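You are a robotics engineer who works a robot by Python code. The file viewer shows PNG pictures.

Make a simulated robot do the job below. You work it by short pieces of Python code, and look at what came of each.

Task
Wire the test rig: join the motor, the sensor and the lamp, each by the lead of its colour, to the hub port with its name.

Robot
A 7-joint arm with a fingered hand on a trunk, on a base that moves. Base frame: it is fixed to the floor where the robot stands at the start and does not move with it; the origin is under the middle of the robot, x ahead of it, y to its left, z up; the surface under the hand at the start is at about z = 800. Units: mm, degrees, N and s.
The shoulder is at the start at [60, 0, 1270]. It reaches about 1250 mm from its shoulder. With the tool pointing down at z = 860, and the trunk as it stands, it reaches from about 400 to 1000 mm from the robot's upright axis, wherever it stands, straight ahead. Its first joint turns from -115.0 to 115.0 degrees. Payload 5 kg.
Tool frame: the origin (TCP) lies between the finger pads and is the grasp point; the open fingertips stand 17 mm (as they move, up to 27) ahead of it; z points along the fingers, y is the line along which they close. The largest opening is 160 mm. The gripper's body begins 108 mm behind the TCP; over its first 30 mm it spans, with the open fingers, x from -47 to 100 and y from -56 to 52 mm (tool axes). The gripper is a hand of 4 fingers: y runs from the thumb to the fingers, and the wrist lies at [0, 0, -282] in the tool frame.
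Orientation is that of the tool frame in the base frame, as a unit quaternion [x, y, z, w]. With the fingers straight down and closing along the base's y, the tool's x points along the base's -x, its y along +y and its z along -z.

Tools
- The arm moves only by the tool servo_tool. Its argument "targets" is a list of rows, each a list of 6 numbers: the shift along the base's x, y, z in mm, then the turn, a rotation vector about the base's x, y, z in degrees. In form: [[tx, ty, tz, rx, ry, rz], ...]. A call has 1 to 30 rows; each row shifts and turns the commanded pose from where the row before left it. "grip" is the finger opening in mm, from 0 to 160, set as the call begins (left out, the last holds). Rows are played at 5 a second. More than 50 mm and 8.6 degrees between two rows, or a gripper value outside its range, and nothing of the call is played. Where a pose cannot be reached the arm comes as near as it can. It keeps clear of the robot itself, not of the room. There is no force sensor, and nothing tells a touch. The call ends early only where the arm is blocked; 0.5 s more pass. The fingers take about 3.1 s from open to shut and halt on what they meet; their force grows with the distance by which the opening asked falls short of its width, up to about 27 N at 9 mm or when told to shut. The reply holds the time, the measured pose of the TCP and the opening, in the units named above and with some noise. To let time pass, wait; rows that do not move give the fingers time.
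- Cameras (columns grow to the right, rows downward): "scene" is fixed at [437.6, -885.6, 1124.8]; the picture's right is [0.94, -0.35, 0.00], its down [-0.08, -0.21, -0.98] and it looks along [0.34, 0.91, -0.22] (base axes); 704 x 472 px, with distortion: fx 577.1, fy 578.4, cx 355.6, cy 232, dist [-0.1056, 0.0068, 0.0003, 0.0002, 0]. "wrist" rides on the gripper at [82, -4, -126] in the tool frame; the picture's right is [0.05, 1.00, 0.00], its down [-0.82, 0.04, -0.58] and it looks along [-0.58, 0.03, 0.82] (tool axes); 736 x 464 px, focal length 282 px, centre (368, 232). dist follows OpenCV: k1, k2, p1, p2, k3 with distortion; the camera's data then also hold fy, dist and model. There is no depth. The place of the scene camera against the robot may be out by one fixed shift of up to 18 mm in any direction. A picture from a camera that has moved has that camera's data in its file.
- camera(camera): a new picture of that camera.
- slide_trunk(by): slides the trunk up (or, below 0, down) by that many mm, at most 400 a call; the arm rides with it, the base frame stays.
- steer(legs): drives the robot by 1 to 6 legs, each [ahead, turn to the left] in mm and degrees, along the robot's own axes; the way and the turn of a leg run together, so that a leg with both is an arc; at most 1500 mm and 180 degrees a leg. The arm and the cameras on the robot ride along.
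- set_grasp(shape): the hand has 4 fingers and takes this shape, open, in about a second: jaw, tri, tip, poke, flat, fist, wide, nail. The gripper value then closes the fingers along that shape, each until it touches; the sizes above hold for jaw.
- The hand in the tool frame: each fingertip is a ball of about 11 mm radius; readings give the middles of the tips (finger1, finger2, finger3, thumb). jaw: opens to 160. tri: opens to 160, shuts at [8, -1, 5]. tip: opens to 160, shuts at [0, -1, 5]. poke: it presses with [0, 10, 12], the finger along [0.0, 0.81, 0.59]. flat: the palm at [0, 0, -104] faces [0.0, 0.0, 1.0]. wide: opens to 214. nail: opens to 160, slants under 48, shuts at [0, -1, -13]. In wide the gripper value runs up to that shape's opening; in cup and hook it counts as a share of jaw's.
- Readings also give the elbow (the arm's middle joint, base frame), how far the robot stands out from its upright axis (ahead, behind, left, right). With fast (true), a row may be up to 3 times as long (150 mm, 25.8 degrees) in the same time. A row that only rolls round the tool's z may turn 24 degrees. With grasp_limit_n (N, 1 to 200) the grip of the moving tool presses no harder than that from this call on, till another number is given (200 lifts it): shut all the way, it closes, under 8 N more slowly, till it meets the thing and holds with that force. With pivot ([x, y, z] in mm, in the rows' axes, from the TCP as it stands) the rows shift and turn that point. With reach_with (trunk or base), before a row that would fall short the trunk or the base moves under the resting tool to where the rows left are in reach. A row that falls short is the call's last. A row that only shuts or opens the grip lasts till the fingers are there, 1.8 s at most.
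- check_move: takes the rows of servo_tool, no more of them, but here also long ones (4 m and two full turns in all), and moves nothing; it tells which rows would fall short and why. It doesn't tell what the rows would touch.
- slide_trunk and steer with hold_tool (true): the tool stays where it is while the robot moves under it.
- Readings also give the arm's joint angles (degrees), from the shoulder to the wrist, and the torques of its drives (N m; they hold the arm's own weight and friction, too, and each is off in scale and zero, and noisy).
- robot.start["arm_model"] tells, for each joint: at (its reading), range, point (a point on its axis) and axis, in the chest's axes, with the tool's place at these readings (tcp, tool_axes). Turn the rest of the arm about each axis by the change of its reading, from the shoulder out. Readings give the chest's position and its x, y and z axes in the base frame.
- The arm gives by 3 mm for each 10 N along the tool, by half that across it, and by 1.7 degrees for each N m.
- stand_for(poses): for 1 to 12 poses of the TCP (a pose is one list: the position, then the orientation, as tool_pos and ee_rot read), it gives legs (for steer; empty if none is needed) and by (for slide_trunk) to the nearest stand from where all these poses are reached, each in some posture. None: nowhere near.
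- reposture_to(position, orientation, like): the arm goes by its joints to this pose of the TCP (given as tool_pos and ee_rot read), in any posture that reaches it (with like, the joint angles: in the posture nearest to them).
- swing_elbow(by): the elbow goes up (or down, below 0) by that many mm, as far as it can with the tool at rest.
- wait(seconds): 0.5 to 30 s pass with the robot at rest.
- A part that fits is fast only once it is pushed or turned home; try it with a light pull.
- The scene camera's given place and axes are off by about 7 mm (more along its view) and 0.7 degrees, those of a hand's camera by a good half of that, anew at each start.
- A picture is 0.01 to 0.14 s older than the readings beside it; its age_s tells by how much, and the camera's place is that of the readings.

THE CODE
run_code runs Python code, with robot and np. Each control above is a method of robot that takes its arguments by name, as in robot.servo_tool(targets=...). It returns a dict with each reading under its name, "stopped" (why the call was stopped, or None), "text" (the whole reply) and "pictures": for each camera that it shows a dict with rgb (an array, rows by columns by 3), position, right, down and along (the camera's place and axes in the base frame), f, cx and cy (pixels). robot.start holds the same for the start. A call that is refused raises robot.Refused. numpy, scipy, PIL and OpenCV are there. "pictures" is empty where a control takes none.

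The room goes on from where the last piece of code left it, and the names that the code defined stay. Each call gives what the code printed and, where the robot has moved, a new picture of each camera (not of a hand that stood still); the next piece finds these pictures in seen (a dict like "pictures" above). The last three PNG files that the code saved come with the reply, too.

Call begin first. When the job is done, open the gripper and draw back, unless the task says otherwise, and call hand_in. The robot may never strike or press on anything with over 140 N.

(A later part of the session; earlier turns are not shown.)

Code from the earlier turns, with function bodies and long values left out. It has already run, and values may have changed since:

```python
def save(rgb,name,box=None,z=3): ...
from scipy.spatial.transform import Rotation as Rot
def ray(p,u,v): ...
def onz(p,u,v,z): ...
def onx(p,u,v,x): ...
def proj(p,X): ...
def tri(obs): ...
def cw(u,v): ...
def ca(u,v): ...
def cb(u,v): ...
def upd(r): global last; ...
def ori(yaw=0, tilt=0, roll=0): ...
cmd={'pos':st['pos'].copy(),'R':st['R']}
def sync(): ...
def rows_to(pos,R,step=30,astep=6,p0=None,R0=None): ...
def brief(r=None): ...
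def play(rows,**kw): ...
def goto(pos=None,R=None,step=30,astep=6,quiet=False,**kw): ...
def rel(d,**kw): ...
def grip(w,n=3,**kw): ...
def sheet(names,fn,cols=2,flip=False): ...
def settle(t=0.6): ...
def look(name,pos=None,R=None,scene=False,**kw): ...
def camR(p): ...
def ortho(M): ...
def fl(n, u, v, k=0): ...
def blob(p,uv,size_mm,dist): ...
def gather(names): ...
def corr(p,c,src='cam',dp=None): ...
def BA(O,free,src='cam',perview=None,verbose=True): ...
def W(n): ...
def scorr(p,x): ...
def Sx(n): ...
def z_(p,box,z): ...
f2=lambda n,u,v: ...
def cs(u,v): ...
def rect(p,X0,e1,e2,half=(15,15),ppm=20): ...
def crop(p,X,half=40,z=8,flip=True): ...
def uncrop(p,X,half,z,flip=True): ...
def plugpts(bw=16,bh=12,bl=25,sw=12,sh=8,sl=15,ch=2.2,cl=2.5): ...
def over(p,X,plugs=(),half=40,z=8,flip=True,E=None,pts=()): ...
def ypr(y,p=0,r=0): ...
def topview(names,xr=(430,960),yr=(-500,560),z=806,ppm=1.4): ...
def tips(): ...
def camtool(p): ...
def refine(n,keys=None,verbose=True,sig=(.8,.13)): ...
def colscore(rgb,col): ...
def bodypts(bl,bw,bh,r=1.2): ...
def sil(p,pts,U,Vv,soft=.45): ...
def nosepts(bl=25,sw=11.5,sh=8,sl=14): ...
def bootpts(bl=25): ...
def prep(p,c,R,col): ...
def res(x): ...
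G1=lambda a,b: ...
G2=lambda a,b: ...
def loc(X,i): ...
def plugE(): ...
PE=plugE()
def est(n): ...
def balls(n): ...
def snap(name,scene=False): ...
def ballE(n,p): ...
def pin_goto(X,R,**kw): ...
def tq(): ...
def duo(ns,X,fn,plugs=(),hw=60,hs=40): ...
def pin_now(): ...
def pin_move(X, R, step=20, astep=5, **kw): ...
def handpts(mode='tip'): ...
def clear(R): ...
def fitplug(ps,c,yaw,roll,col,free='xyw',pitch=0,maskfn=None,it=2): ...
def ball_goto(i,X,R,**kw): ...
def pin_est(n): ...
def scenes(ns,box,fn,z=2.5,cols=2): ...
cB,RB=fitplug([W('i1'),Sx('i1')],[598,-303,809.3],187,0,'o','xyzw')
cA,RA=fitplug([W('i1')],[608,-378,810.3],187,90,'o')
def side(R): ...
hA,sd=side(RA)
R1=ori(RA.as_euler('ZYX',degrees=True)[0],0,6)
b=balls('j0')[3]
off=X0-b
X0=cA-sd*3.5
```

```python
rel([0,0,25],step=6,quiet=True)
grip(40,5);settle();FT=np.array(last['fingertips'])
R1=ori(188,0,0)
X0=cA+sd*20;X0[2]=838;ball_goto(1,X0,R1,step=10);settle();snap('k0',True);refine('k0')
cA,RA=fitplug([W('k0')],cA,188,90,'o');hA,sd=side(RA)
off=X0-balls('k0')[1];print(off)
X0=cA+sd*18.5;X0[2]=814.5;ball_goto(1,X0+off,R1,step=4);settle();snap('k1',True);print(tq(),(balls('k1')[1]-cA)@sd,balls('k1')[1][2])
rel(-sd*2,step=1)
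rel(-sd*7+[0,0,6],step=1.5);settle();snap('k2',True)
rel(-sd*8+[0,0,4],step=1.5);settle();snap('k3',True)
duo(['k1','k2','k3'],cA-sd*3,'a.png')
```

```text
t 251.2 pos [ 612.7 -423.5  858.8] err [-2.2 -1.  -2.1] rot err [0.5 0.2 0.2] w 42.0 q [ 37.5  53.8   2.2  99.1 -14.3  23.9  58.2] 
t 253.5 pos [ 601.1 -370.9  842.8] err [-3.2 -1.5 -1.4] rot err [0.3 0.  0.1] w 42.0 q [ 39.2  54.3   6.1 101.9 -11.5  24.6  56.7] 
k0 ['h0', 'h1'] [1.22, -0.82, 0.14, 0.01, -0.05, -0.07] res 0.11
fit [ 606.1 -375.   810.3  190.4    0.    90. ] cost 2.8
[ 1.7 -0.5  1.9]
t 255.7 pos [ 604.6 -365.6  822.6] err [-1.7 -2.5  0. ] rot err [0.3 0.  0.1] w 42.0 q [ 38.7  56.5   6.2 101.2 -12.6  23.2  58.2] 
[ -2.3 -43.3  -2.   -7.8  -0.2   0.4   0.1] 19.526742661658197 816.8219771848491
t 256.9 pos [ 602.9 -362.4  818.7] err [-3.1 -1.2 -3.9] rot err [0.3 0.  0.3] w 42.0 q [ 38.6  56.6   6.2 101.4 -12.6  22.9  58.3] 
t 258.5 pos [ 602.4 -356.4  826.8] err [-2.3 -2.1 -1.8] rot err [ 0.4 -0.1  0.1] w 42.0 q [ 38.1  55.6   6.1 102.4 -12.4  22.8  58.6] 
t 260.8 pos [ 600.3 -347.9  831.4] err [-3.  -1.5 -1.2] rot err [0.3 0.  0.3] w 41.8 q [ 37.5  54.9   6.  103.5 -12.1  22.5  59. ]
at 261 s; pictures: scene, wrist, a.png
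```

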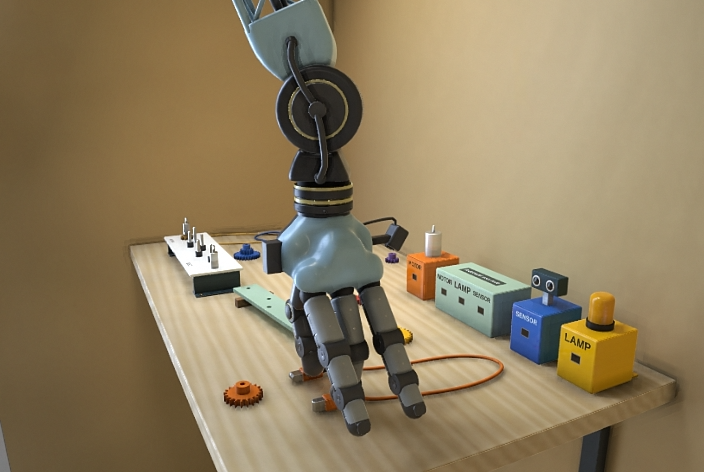

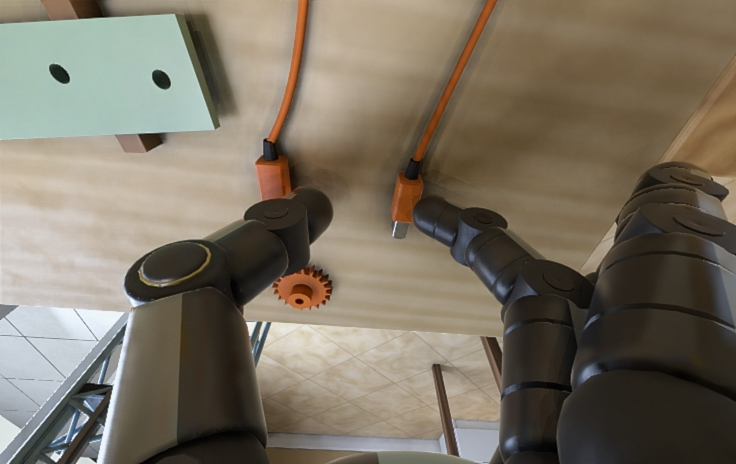

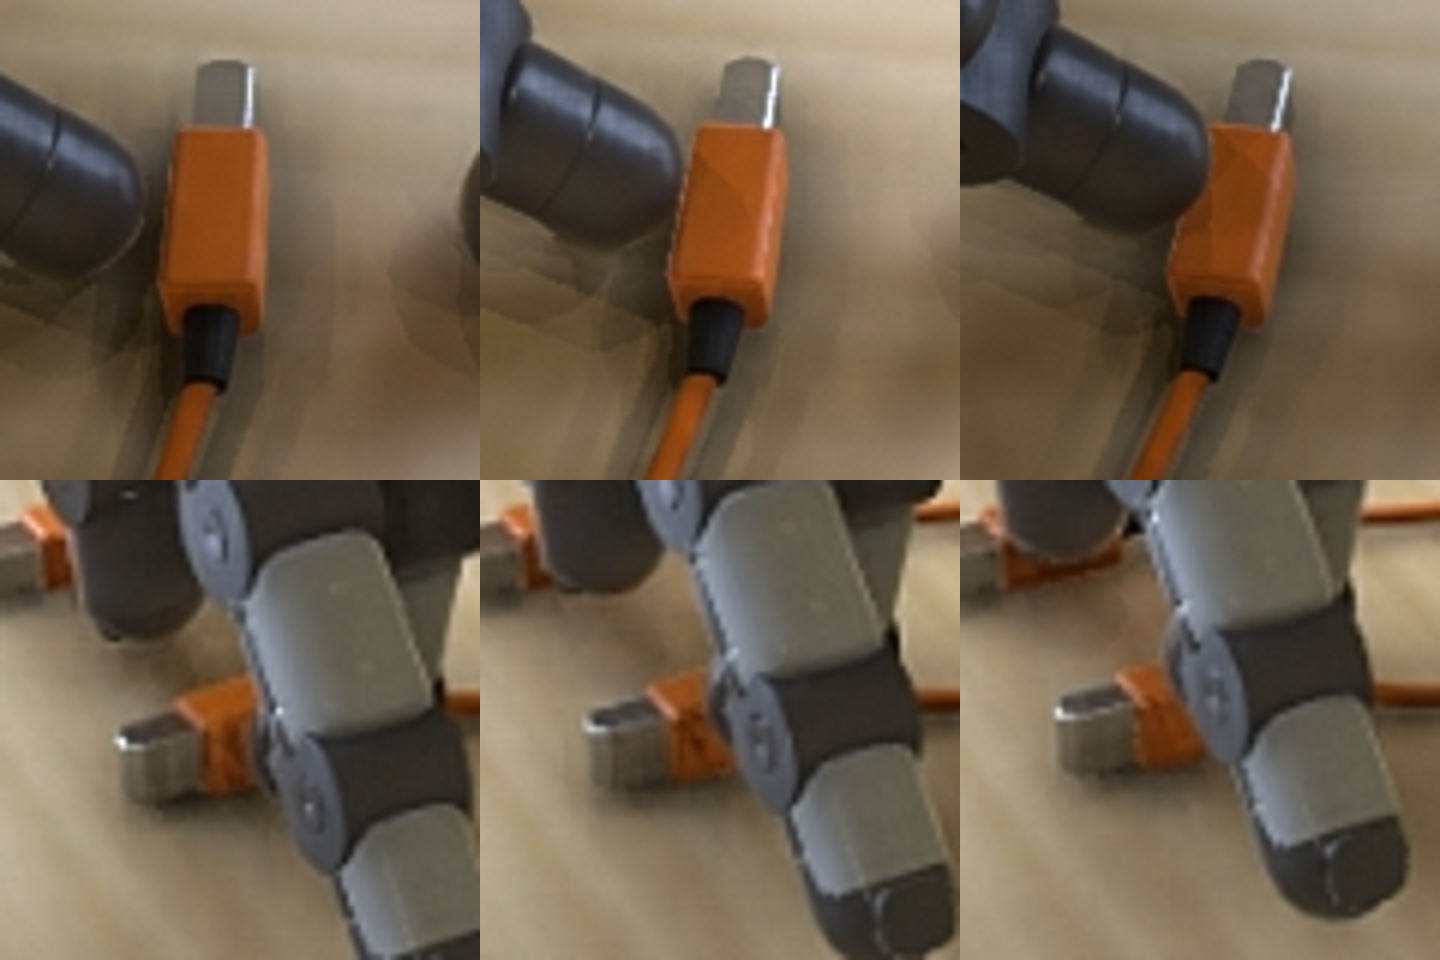

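```python
def pt_move(off_t,X,R,step=20,astep=5,**kw):
    off_t=np.array(off_t,float);X0=cmd['pos']+cmd['R'].apply(off_t);R0=cmd['R'];X=X0 if X is None else np.array(X,float);R=R0 if R is None else R
    rv=(R*R0.inv()).as_rotvec();n=max(1,int(np.ceil(max(np.linalg.norm(X-X0)/step,np.degrees(np.linalg.norm(rv))/astep))))
    return pt_path(off_t,[(X0+(X-X0)*i/n,Rot.from_rotvec(rv*i/n)*R0) for i in range(1,n+1)],**kw)
def pt_path(off_t,path,**kw):
    rows=[];pp=cmd['pos'];pR=cmd['R']
    for X,R in path:
        pi=X-R.apply(off_t);rows.append(list(np.r_[pi-pp,np.degrees((R*pR.inv()).as_rotvec())]));pp=pi;pR=R
    r=play(rows,**kw);brief();return r
rel([0,0,15],step=6,quiet=True)
grip(110,6);settle();FT=np.array(last['fingertips']);TH=FT[3].copy()
R1=ori(189,0,4)
X0=cA-sd*28;X0[2]=840;pt_move(TH,X0,R1,step=15);settle();snap('k4',True);refine('k4')
cA,RA=fitplug([W('k4')],cA-sd*7,190,90,'o');hA,sd=side(RA);yawA=RA.as_euler('ZYX',degrees=True)[0]
off=X0-balls('k4')[3];print(off)
def roll_path(piv,fw,yaw,s0,press,th0,th1,r0=4,sgn=1,r=12,H=14.5,co=.45,n=8):
    out=[]
    for th in np.linspace(th0,th1,n+1)[1:] if th1>th0 else [th0]:
        t=np.radians(th);s_=s0+r*t*(1-co);a=-s_;b=H+r
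        out.append((piv+fw*(a*np.cos(t)+b*np.sin(t))+np.array([0,0,-a*np.sin(t)+b*np.cos(t)-press]),ori(yaw,0,r0+sgn*co*th)))
    return out
piv=cA-sd*6.25;piv[2]=803;piv=piv+off
X1,R1=roll_path(piv,-sd,yawA,1.5,-6,0,0)[0];pt_move(TH,X1,R1,step=6)
X1,R1=roll_path(piv,-sd,yawA,1.5,4,0,0)[0];pt_move(TH,X1,R1,step=2);settle();snap('k5',True);print(tq())
pt_path(TH,roll_path(piv,-sd,yawA,1.5,4,0,30));settle();snap('k6',True);print(tq())
pt_path(TH,roll_path(piv,-sd,yawA,1.5,4,30,52));settle();snap('k7',True);print(tq())
duo(['k5','k6','k7'],cA-sd*5,'a.png')
```

```text
t 265.2 pos [ 601.  -347.8  846.5] err [-2.3 -1.4 -1.1] rot err [0.4 0.1 0.3] w 106.2 q [ 37.6  53.3   6.2 104.  -11.8  23.5  58.8] 
t 267.3 pos [ 608.3 -413.   847.5] err [-2.9 -0.2 -0.7] rot err [ 0.2 -0.   0.2] w 106.3 q [ 38.9  54.7   3.9  99.3 -14.5  24.   57.3] 
k4 no landmarks
fit [ 603.5 -366.9  810.3  183.6    0.    90. ] cost 3.3
[ 3.   0.5 -1.5]
t 268.9 pos [ 607.9 -429.1  840.6] err [-2.2 -1.4 -1.7] rot err [0.3 0.  0. ] w 106.3 q [ 39.   55.9   2.8  97.3 -12.3  24.9  60. ] 
t 270.2 pos [ 606.7 -427.9  833.2] err [-3.4 -0.2  0.9] rot err [0.7 0.2 0.1] w 106.4 q [ 39.3  56.7   3.1  96.8 -12.2  24.8  59.6] 
[ -2.4 -41.3  -2.5  -8.5  -0.    0.1  -0.2]
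t 273.0 pos [ 606.2 -414.4  845.9] err [-3.  -0.9 -0.5] rot err [1.  0.2 0.3] w 110.3 q [ 21.2  54.8 -13.4 104.8 -14.2  12.8  71.6] 
[  0.3 -38.8  -8.5  -6.5  -0.6   0.1  -0.2]
t 275.9 pos [ 606.4 -403.2  851.9] err [-2.  -1.9 -1.7] rot err [0.8 0.2 0.1] w 109.6 q [  4.6  58.3 -28.1 109.2 -11.9   5.5  79.9] 
[ -2.3 -40.6 -10.2  -5.2  -0.3   0.2  -0.1]
at 276 s; pictures: scene, wrist, a.png
```

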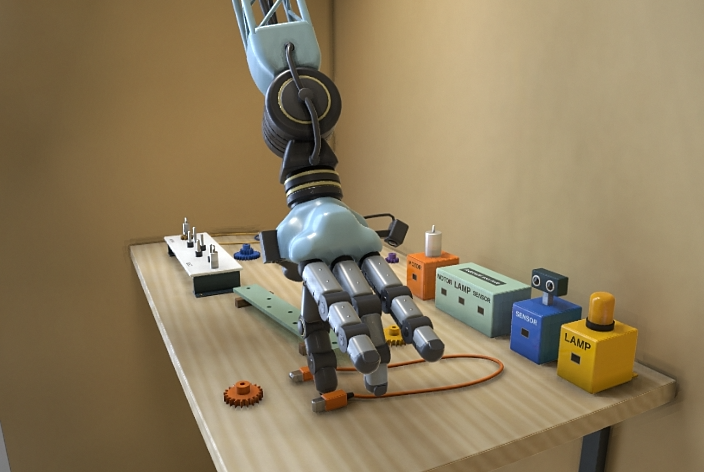

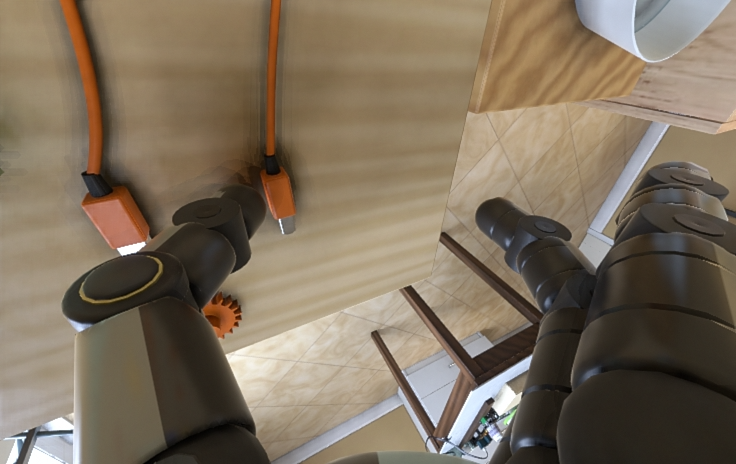

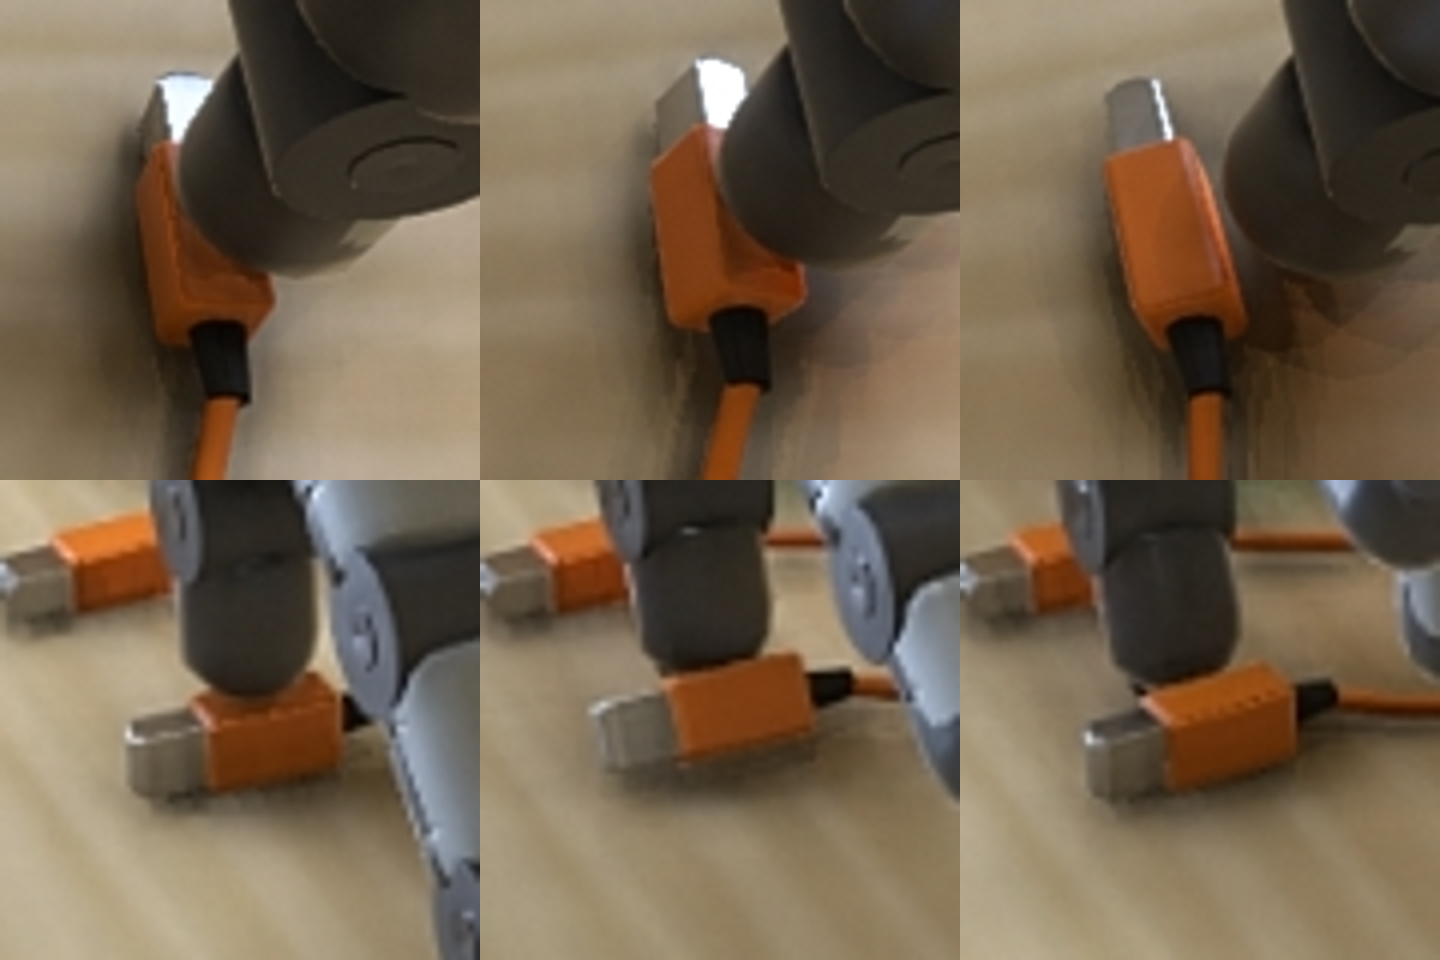

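```python
rel([0,0,25],step=6,quiet=True)
grip(24,6)
Rg=ori(-175,15,2)
pin_move([601,-293,850],Rg);pin_move([601,-293,838],Rg,step=5);settle();snap('m0',True);refine('m0')
def colscore(rgb,col):
    f=rgb.astype(float);R,G,B=f[...,0],f[...,1],f[...,2]
    if col=='o': return np.clip(((R-G)/(R+12)-.17)/.14,0,1)
    if col=='b': return np.clip(((B-R)/(B+R+20)+.12)/.3,0,1)
    if col=='y': return np.clip(((G-B)/(G+12)-.38)/.25,0,1)
cB,RB=fitplug([W('m0'),Sx('m0')],cB,185,0,'o','xyzw')
off=pin_now()-pin_est('m0');print(off)
duo(['m0'],cB,'b.png',[(cB,RB)],40,30)
hB,sB=side(RB);Rg=ori(RB.as_euler('ZYX',degrees=True)[0],15,2)
X=cB-hB*2;X[2]=825;pin_move(X+off,Rg,step=5)
X[2]=813.5;pin_move(X+off,Rg,step=3);settle();snap('m1',True);print(tq())
grip(7,5);settle();snap('m2',True);print(last['fingertips'])
rel([0,0,20],step=5);settle();snap('m3',True);print(last['fingertips'],last['width'])
duo(['m1','m2','m3'],None,'a.png',hw=40,hs=30)
```

```text
t 281.2 pos [ 605.  -402.3  877.2] err [-3.4 -1.  -1.4] rot err [0.7 0.3 0.1] w 24.6 q [  4.4  55.7 -28.4 110.2 -12.1   6.9  79. ] 
t 282.9 pos [ 599.5 -294.7  852.5] err [-2.9 -1.  -2.6] rot err [ 0.  -0.1  0.2] w 24.6 q [20.7 55.1 -5.2 99.4 -7.5 38.1 67.4] 
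t 283.9 pos [ 600.2 -295.4  841.2] err [-2.2 -1.7 -1.9] rot err [0.3 0.1 0.3] w 24.6 q [20.8 56.3 -5.1 98.6 -7.3 37.6 67.3] 
m0 ['h0', 'h1', 'h2'] [0.65, -0.94, -0.26, -0.01, -0.02, -0.0] res 0.09
fit [ 600.6 -292.6  809.1  185.8    0.     0. ] cost 17.1
[1. 2. 1.]
t 285.5 pos [ 602.3 -292.8  828.5] err [-2.7 -1.7 -2.5] rot err [ 0.2  0.1 -0.1] w 24.6 q [20.4 57.6 -5.2 98.2 -7.4 36.9 67.4] 
t 286.5 pos [ 601.9 -291.8  820. ] err [-3.1 -0.7  0.5] rot err [ 0.2 -0.  -0.1] w 24.7 q [20.4 58.5 -5.1 97.7 -7.2 36.5 67.3] 
[ -1.  -39.7  -4.7  -8.2  -0.2   0.2   0. ]
t 289.3 pos [ 604.2 -292.3  820.9] err [-0.8 -1.2  1.4] rot err [ 0.5 -0.1 -0.2] w 10.7 q [20.6 58.4 -5.  97.6 -7.1 36.6 67.1] 
[[29.8, 98.5, 4.0], [0.4, 13.3, 6.5], [-29.9, 96.2, 4.3], [0.7, -19.7, 4.0]]
t 291.1 pos [ 603.8 -292.3  837.4] err [-1.2 -1.2 -2.1] rot err [ 0.2 -0.  -0.1] w 10.4 q [20.9 56.6 -4.4 98.4 -8.4 37.5 68. ] 
[[29.9, 100.0, 1.1], [-0.2, 13.8, 5.8], [-29.6, 99.8, 1.2], [0.7, -19.7, 4.0]] 10.4
at 292 s; pictures: scene, wrist, b.png, a.png
```

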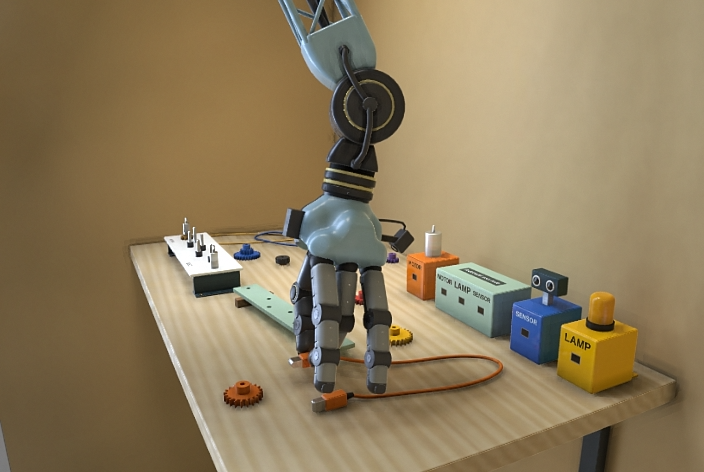

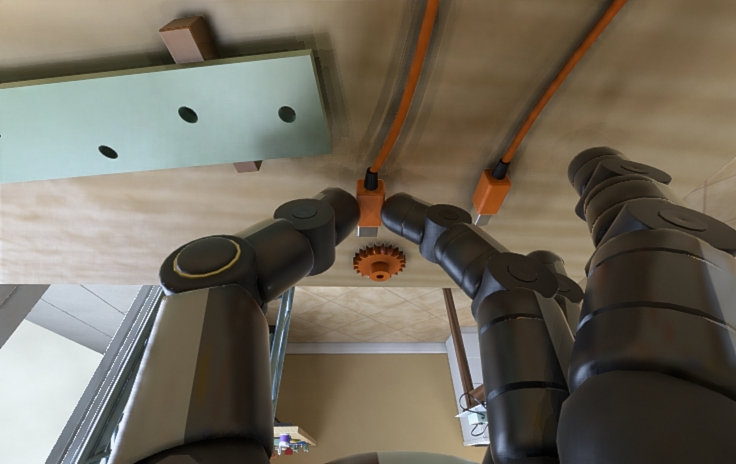

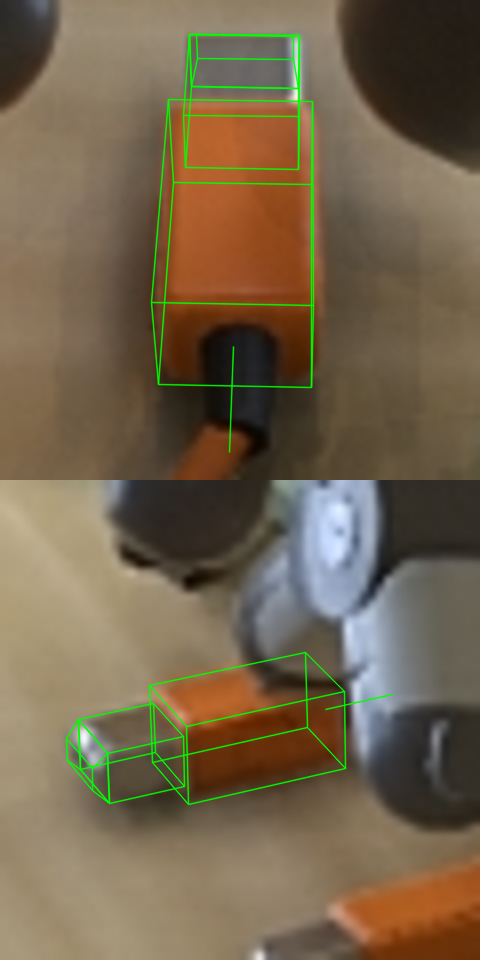

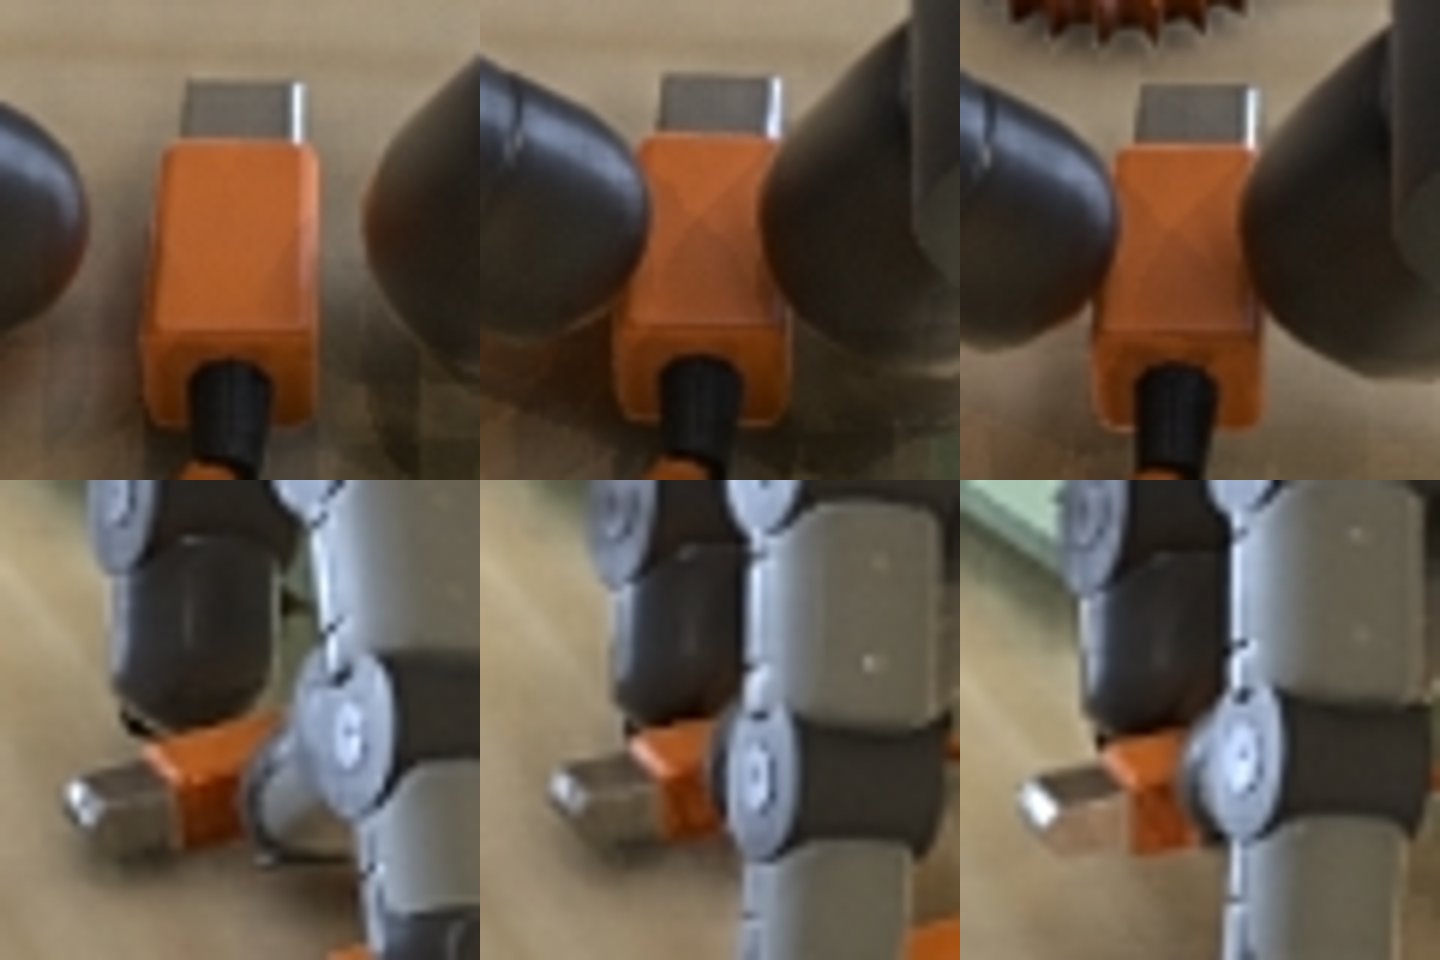

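```python
rel([0,0,-12],step=5)
for g in [10.5,14]:
    play([[0]*6]*5,grip=g);settle(1.5);print(g,last['width'],last['fingertips']);snap('m%d'%g,True)
duo(['m10','m14'],None,'a.png',hw=40,hs=30)
```

```text
t 292.8 pos [ 603.2 -292.9  826. ] err [-1.8 -1.8 -1.5] rot err [ 0.2 -0.  -0.2] w 10.4 q [20.9 57.8 -4.5 98.1 -8.3 36.8 68.1] 
10.5 11.6 [[29.9, 100.0, 1.1], [-0.5, 14.2, 5.6], [-31.2, 101.2, 0.6], [-0.3, -18.6, 4.0]]
14 14.3 [[29.3, 124.7, -15.4], [0.2, 16.9, 6.0], [-30.4, 124.0, -13.7], [-0.1, -19.3, 3.4]]
at 299 s; pictures: scene, wrist, a.png
```

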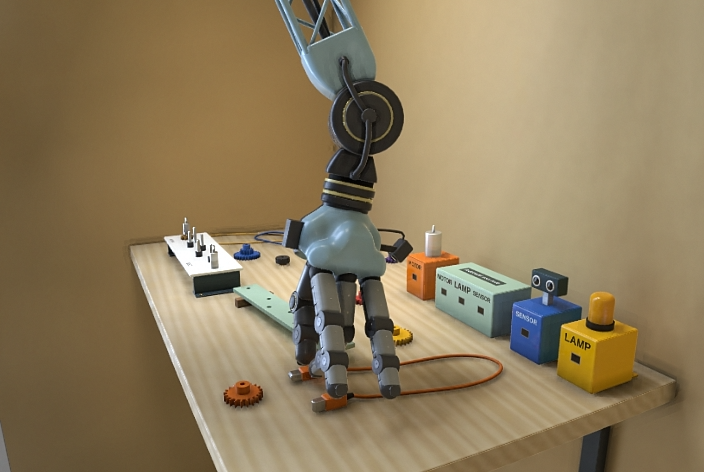

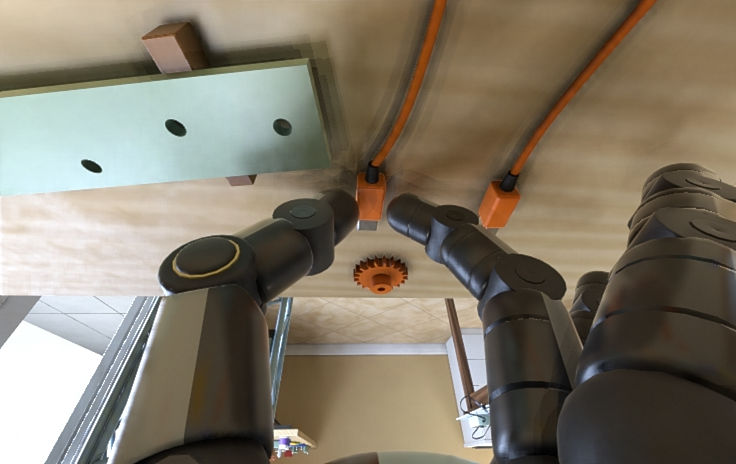

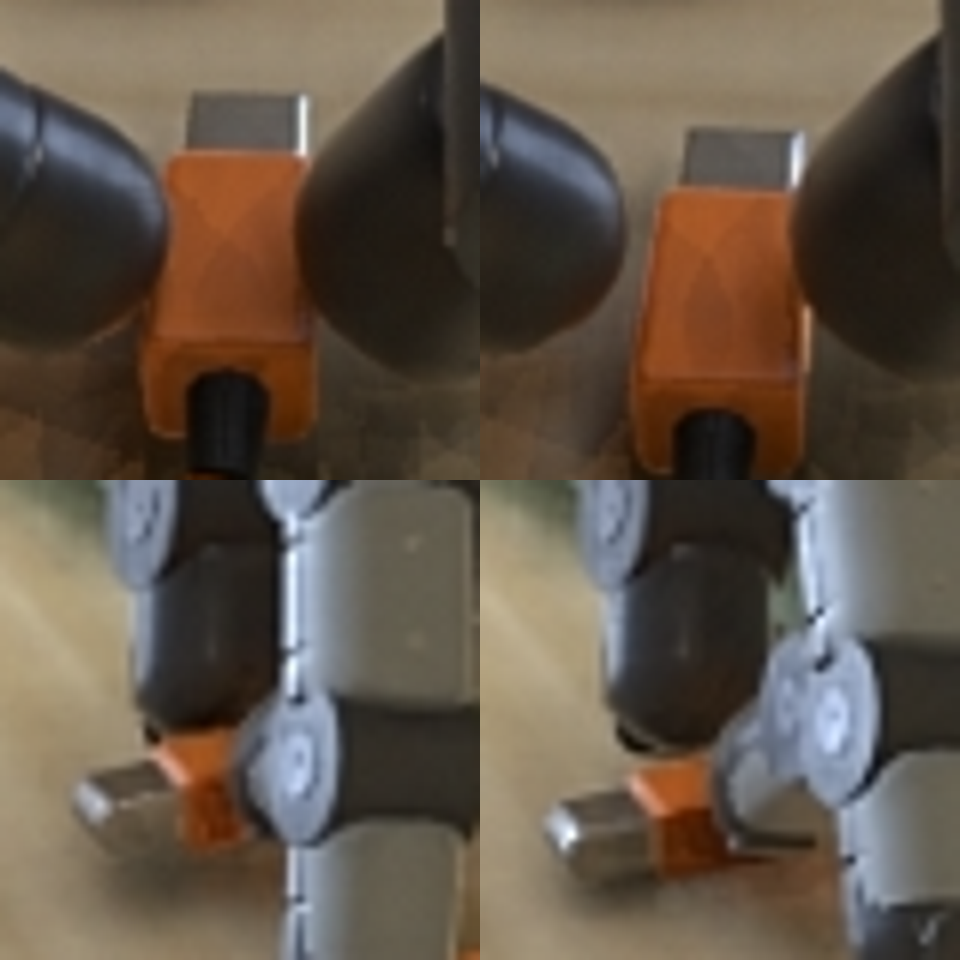

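```python
rel([0,0,40],step=8,grip=24)
def plugverts():
    return PE.reshape(-1,3)[:-2]
for t in [25]:
  for d in [20]:
    for ro in [50,60,70,80]:
      for pi_ in [20,30,40,50]:
        Rw=ypr(0,pi_,ro)
        Rh=Rw*ori(0,t,0)
        c=np.array([d-12.5,0,-5.5])
        pv=Rw.apply(c+ypr(0,0,90).apply(plugverts()))
        cl=clear(Rh);h=-pv[:,2].min()
        print(t,ro,pi_,'nose',round(h),{k:round(cl[k]+h) for k in ['thumb','thDIP','thPIP','thbase','cam','palmC','palmD']})
```

```text
t 300.2 pos [ 602.9 -292.2  866.5] err [-2.1 -1.1 -1. ] rot err [ 0.1 -0.1 -0.2] w 24.0 q [20.7 53.8 -4.8 99.6 -7.9 39.1 67.4] 
25 50 20 nose 21 {'thumb': -3, 'thDIP': -1, 'thPIP': 0, 'thbase': 51, 'cam': 97, 'palmC': 67, 'palmD': 63}
25 50 30 nose 25 {'thumb': 2, 'thDIP': 6, 'thPIP': 8, 'thbase': 59, 'cam': 119, 'palmC': 82, 'palmD': 67}
25 50 40 nose 28 {'thumb': 6, 'thDIP': 11, 'thPIP': 16, 'thbase': 65, 'cam': 136, 'palmC': 94, 'palmD': 67}
25 50 50 nose 31 {'thumb': 11, 'thDIP': 17, 'thPIP': 23, 'thbase': 70, 'cam': 149, 'palmC': 103, 'palmD': 67}
25 60 20 nose 19 {'thumb': -7, 'thDIP': -8, 'thPIP': -14, 'thbase': 32, 'cam': 82, 'palmC': 47, 'palmD': 40}
25 60 30 nose 24 {'thumb': -1, 'thDIP': -1, 'thPIP': -4, 'thbase': 43, 'cam': 106, 'palmC': 65, 'palmD': 46}
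25 60 40 nose 27 {'thumb': 4, 'thDIP': 6, 'thPIP': 5, 'thbase': 51, 'cam': 125, 'palmC': 78, 'palmD': 49}
25 60 50 nose 31 {'thumb': 10, 'thDIP': 13, 'thPIP': 15, 'thbase': 58, 'cam': 141, 'palmC': 91, 'palmD': 52}
25 70 20 nose 18 {'thumb': -9, 'thDIP': -15, 'thPIP': -26, 'thbase': 13, 'cam': 68, 'palmC': 28, 'palmD': 16}
25 70 30 nose 23 {'thumb': -3, 'thDIP': -6, 'thPIP': -15, 'thbase': 26, 'cam': 93, 'palmC': 47, 'palmD': 24}
25 70 40 nose 26 {'thumb': 2, 'thDIP': 0, 'thPIP': -5, 'thbase': 35, 'cam': 113, 'palmC': 63, 'palmD': 30}
25 70 50 nose 30 {'thumb': 8, 'thDIP': 8, 'thPIP': 6, 'thbase': 45, 'cam': 130, 'palmC': 78, 'palmD': 35}
25 80 20 nose 16 {'thumb': -12, 'thDIP': -21, 'thPIP': -38, 'thbase': -6, 'cam': 51, 'palmC': 8, 'palmD': -8}
25 80 30 nose 21 {'thumb': -6, 'thDIP': -13, 'thPIP': -26, 'thbase': 8, 'cam': 77, 'palmC': 29, 'palmD': 1}
25 80 40 nose 25 {'thumb': 0, 'thDIP': -4, 'thPIP': -14, 'thbase': 20, 'cam': 100, 'palmC': 47, 'palmD': 10}
25 80 50 nose 28 {'thumb': 5, 'thDIP': 3, 'thPIP': -2, 'thbase': 31, 'cam': 119, 'palmC': 63, 'palmD': 18}
at 300 s; pictures: scene, wrist
```

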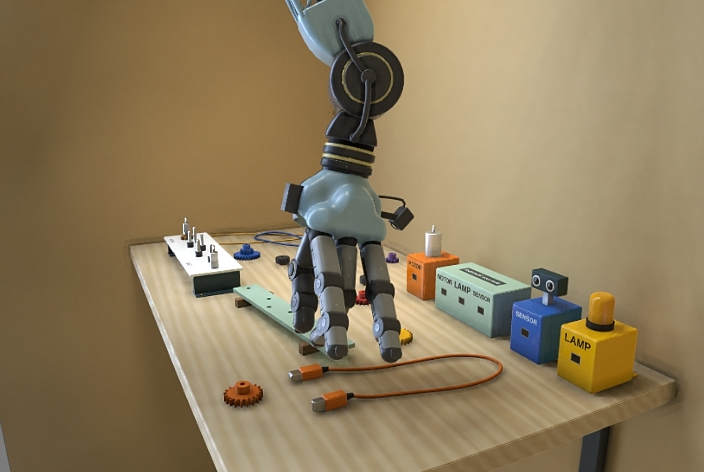

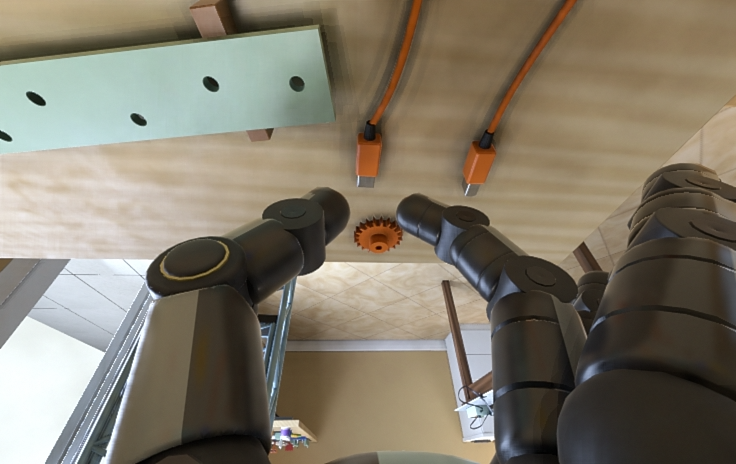

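```python
def yawof(R):
    h=R.apply([1,0,0]);return np.degrees(np.arctan2(h[1],h[0]))
def pick(c,yaw,roll,col,tilt=20,skew=0,back=3,opening=26,name='p',zp=814.3,hroll=2,squeeze=5,rev=False,close=True):
    zc=809.2 if roll==0 else 810.3
    c=np.r_[c[:2],zc];Rg=ori(yaw+skew+180*rev,tilt,hroll)
    X=c-side(ypr(yaw))[0]*back;X[2]=838
    if np.linalg.norm(pin_now()-X)>25: pin_move(X+[0,0,18],Rg,grip=opening)
    pin_move(X,Rg,step=6,grip=opening);settle();snap(name+'0',True);refine(name+'0')
    c,R=fitplug([W(name+'0')],c,yaw,roll,col);yaw=yawof(R)
    off=pin_now()-pin_est(name+'0');print('off',off)
    Rg=ori(yaw+skew+180*rev,tilt,hroll);X=c-side(R)[0]*back;X[2]=824;pin_move(X+off,Rg,step=5)
    X[2]=zp;pin_move(X+off,Rg,step=3);settle();snap(name+'1',True);print(tq())
    if close:
        grip(squeeze,5);settle();snap(name+'2',True);print(last['fingertips'])
    return c,R
cB,RB=pick(cB,186,0,'o',tilt=10,back=2,name='n')
rel([0,0,10],step=4);rel([-14,-12,0],step=5);rel([0,0,-9],step=3);grip(26,4);rel([0,0,22],step=6)
cB,RB=pick(cB+[-14,-12,0],186,0,'o',tilt=24,skew=10,back=5.5,name='n')
rel([0,0,15],step=4);settle();snap('n3',True)
duo(['n1','n2','n3'],None,'a.png',hw=40,hs=30)
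```

```text
t 301.8 pos [ 601.5 -294.5  841. ] err [-2.1 -1.4 -2.2] rot err [0.3 0.1 0. ] w 26.0 q [ 22.7  54.6  -3.6 102.3  -7.3  31.2  65.7] 
n0 ['h0', 'h1', 'h2'] [0.79, -0.32, -0.31, -0.02, -0.04, -0.11] res 0.11
fit [ 600.4 -291.8  809.2  181.5    0.     0. ] cost 8.2
off [1.2 1.9 0.8]
t 303.4 pos [ 602.9 -292.8  828.3] err [-1.7 -2.1 -1.7] rot err [0.3 0.1 0.3] w 26.0 q [ 22.4  56.   -4.  101.3  -5.4  31.1  68.3] 
t 304.4 pos [ 602.6 -292.   820.4] err [-2.  -1.3  0.1] rot err [0.2 0.1 0.3] w 26.3 q [ 22.4  56.8  -4.  101.1  -5.2  30.6  68.2] 
[ -1.1 -39.4  -4.8  -6.7  -0.1   0.4  -0.2]
t 307.2 pos [ 602.7 -291.6  819.4] err [-1.9 -0.9 -0.9] rot err [0.3 0.  0.3] w 12.5 q [ 22.5  56.9  -3.9 101.   -5.2  30.6  68.1] 
[[30.1, 93.7, 4.6], [-0.6, 15.1, 5.3], [-29.4, 95.7, 4.3], [-0.5, -17.6, 3.3]]
t 308.8 pos [ 602.1 -292.2  828.2] err [-2.5 -1.5 -2.1] rot err [0.1 0.1 0.3] w 11.4 q [ 22.3  56.   -4.1 101.5  -5.2  31.   68.2] 
t 310.0 pos [ 588.3 -304.9  828.1] err [-2.3 -2.2 -2.2] rot err [0.1 0.1 0.2] w 11.9 q [ 23.7  55.7  -4.3 102.5  -5.4  30.   66.9] 
t 311.1 pos [ 586.9 -305.   819.8] err [-3.7 -2.3 -1.5] rot err [0.1 0.1 0.3] w 12.0 q [ 23.6  56.4  -4.4 102.3  -5.3  29.5  66.9] 
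t 313.2 pos [ 588.3 -303.8  820.6] err [-2.3 -1.1 -0.7] rot err [0.3 0.1 0.3] w 27.7 q [ 23.8  56.4  -4.2 102.3  -5.3  29.7  66.8] 
t 314.6 pos [ 587.9 -303.2  842.2] err [-2.7 -0.5 -1.1] rot err [0.2 0.1 0.3] w 26.9 q [ 24.3  54.2  -3.4 103.3  -6.9  30.8  68.1] 
t 315.7 pos [ 592.  -305.2  839.3] err [-2.2 -1.8 -3.5] rot err [ 0.3  0.1 -0.2] w 26.9 q [ 17.7  59.   -6.8  94.8 -14.1  45.5  64. ] 
n0 ['h0', 'h1'] [-0.19, -0.75, 0.43, 0.01, 0.03, 0.07] res 0.06
fit [ 584.8 -303.7  809.2  182.     0.     0. ] cost 3.1
off [2.2 1.8 0.6]
t 317.3 pos [ 591.7 -303.   825.9] err [-3.  -0.9 -3.4] rot err [0.2 0.2 0. ] w 26.9 q [ 17.9  60.8  -6.9  93.3 -12.2  46.1  66.1] 
t 318.5 pos [ 592.8 -303.5  820.8] err [-1.9 -1.4  1.2] rot err [ 0.4  0.3 -0. ] w 27.0 q [ 18.   61.5  -6.8  92.7 -12.   46.   65.9] 
[ -1.1 -40.6  -3.8  -8.   -0.5   0.1  -0.1]
t 321.1 pos [ 593.1 -303.   820.8] err [-1.6 -0.9  1.2] rot err [ 0.5  0.3 -0.1] w 10.7 q [ 18.   61.5  -6.8  92.7 -12.   46.   65.9] 
[[30.1, 102.2, 2.7], [-0.7, 11.4, 4.9], [-30.2, 103.7, 2.2], [0.0, -18.9, 4.0]]
t 323.1 pos [ 592.6 -303.3  832.4] err [-2.1 -1.2 -2.2] rot err [0.2 0.2 0. ] w 9.5 q [ 17.8  60.2  -7.   93.4 -12.   46.4  65.9]
at 324 s; pictures: scene, wrist, a.png
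```

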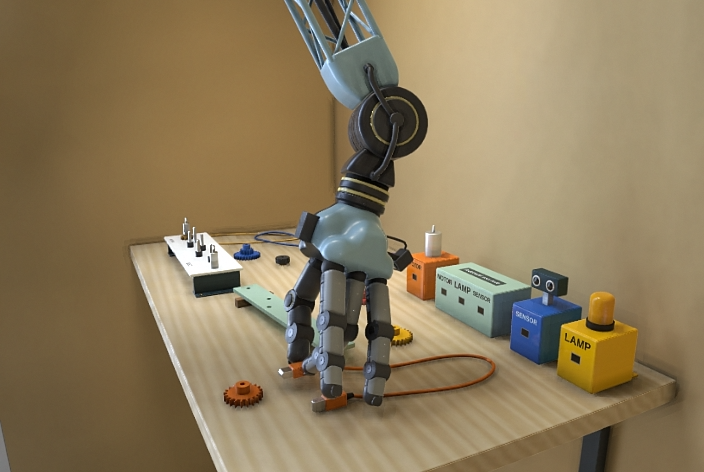

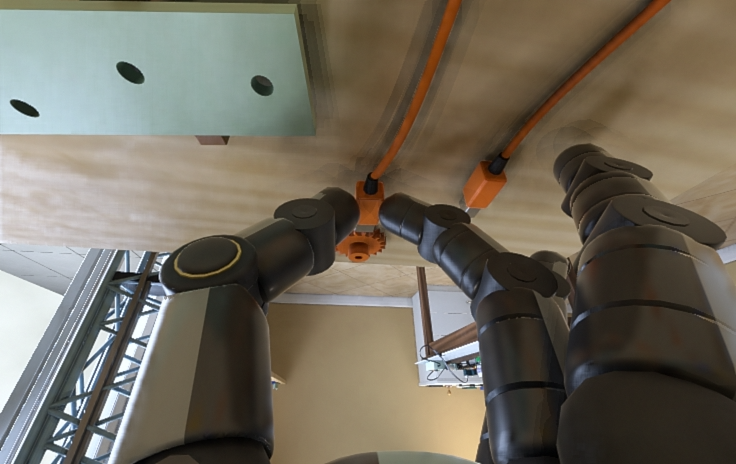

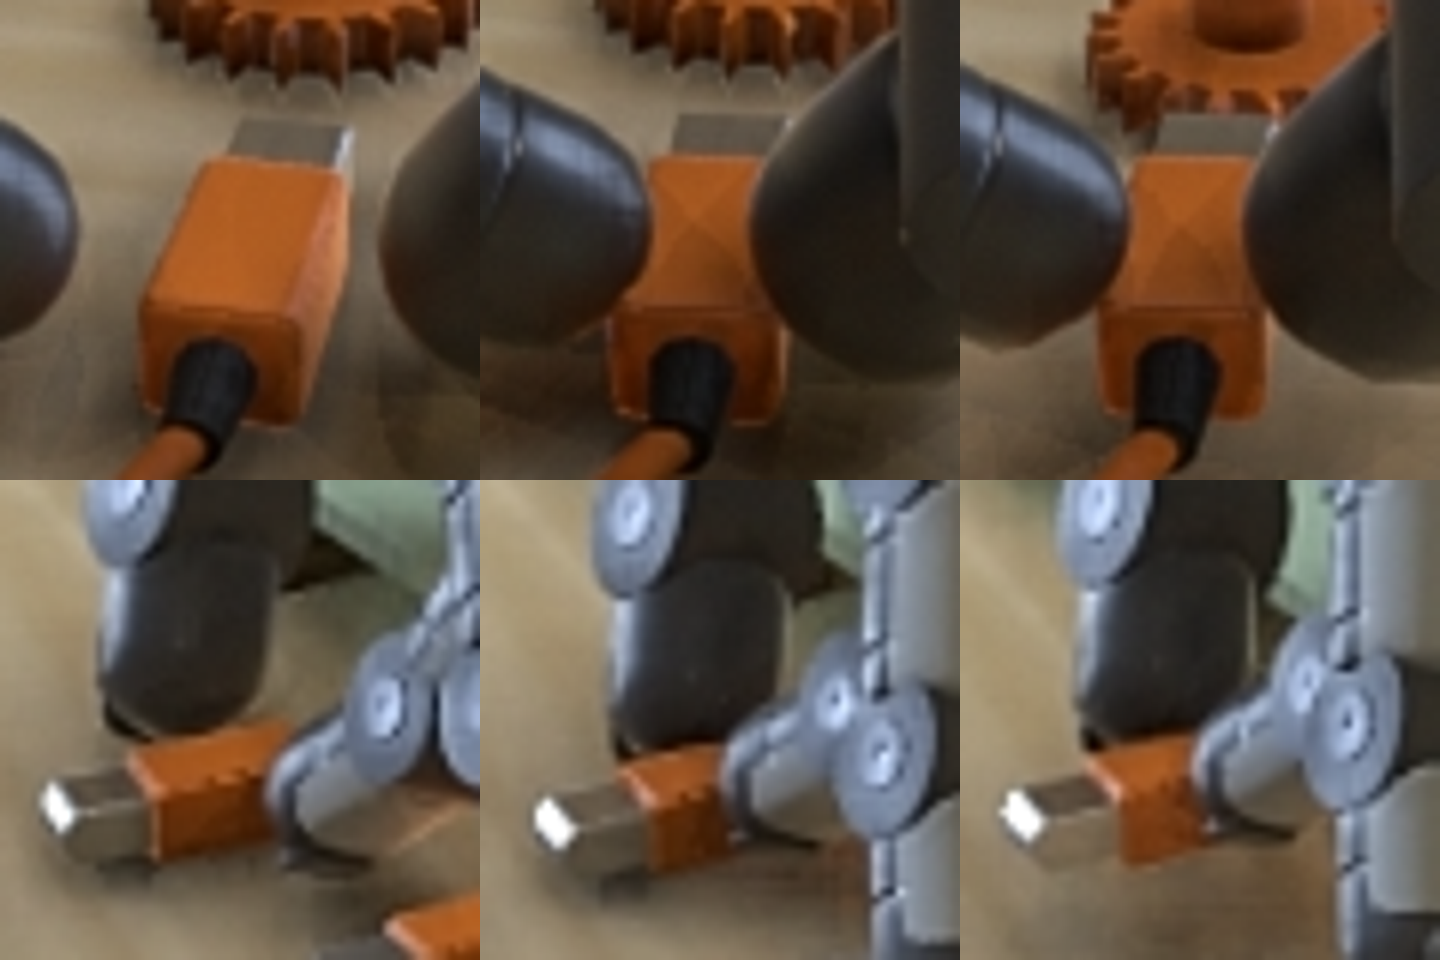

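```python
rel([0,0,-12.5],step=3);grip(26,4);rel([0,0,22],step=6)
cB,RB=pick(cB,189,0,'o',tilt=40,skew=0,back=6,name='n',hroll=3,zp=815.3)
print(tq())
rel([0,0,15],step=4);settle();snap('n3',True);print(last['fingertips'],tq())
duo(['n1','n2','n3'],None,'a.png',hw=40,hs=30)
scenes(['n1','n2'],(250,280,450,440),'b.png',4)
```

```text
t 325.1 pos [ 592.8 -303.2  821.8] err [-1.9 -1.1 -0.3] rot err [-0.4 -0.  -0.1] w 9.5 q [ 17.4  61.3  -7.4  93.2 -12.   45.4  66.5] 
t 327.5 pos [ 593.2 -302.9  821.9] err [-1.5 -0.8 -0.2] rot err [0.5 0.3 0.1] w 27.9 q [ 18.   61.4  -6.9  92.7 -11.7  46.1  65.7] 
t 329.0 pos [ 592.  -302.8  843.6] err [-2.7 -0.7 -0.5] rot err [0.2 0.4 0. ] w 27.2 q [ 17.6  59.3  -7.3  93.9 -11.7  46.9  65.5] 
t 330.2 pos [ 591.  -304.5  840.2] err [-3.1 -1.5 -1.8] rot err [ 0.3 -0.1  0. ] w 27.7 q [ 13.8  67.7 -10.5  80.9 -11.7  66.7  69.2] 
n0 ['h0', 'h1'] [-0.46, -1.06, 0.29, -0.04, 0.02, 0.02] res 0.03
fit [ 585.3 -303.6  809.2  186.4    0.     0. ] cost 2.7
off [2.5 1.6 0.2]
t 331.9 pos [ 594.3 -303.7  826.3] err [-2.8 -2.  -1.9] rot err [ 0.3  0.2 -0.3] w 27.7 q [ 14.9  69.4  -9.5  78.7 -11.   68.1  71. ] 
t 333.0 pos [ 593.9 -302.6  820.4] err [-3.2 -0.9  0.9] rot err [ 0.5  0.3 -0.2] w 27.8 q [ 15.   70.1  -9.5  78.2 -10.9  68.1  70.9] 
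[ -0.9 -42.5  -5.5 -10.7  -0.4   0.1   0.1]
t 335.8 pos [ 595.2 -304.4  820.1] err [-1.9 -2.7  0.6] rot err [-0.4 -0.  -0.3] w 11.2 q [ 14.6  69.9  -9.9  78.6 -11.1  67.4  71.7] 
[[29.5, 106.9, -0.9], [0.5, 13.5, 5.3], [-31.0, 94.2, 3.9], [0.2, -16.8, 2.8]]
[ -3.  -43.6  -5.1  -7.    0.    1.   -0.1]
t 337.7 pos [ 595.2 -304.4  832.4] err [-1.9 -2.7 -2.1] rot err [ 0.2  0.1 -0.3] w 8.2 q [ 14.8  68.7  -9.7  79.1 -10.9  68.3  70.9] 
[[29.0, 101.9, 0.9], [0.5, 9.7, 4.5], [-30.2, 101.2, 0.8], [-1.3, -15.4, 3.2]] [ -2.2 -47.4  -6.6  -9.3  -0.9   1.3  -0. ]
at 338 s; pictures: scene, wrist, a.png, b.png
```

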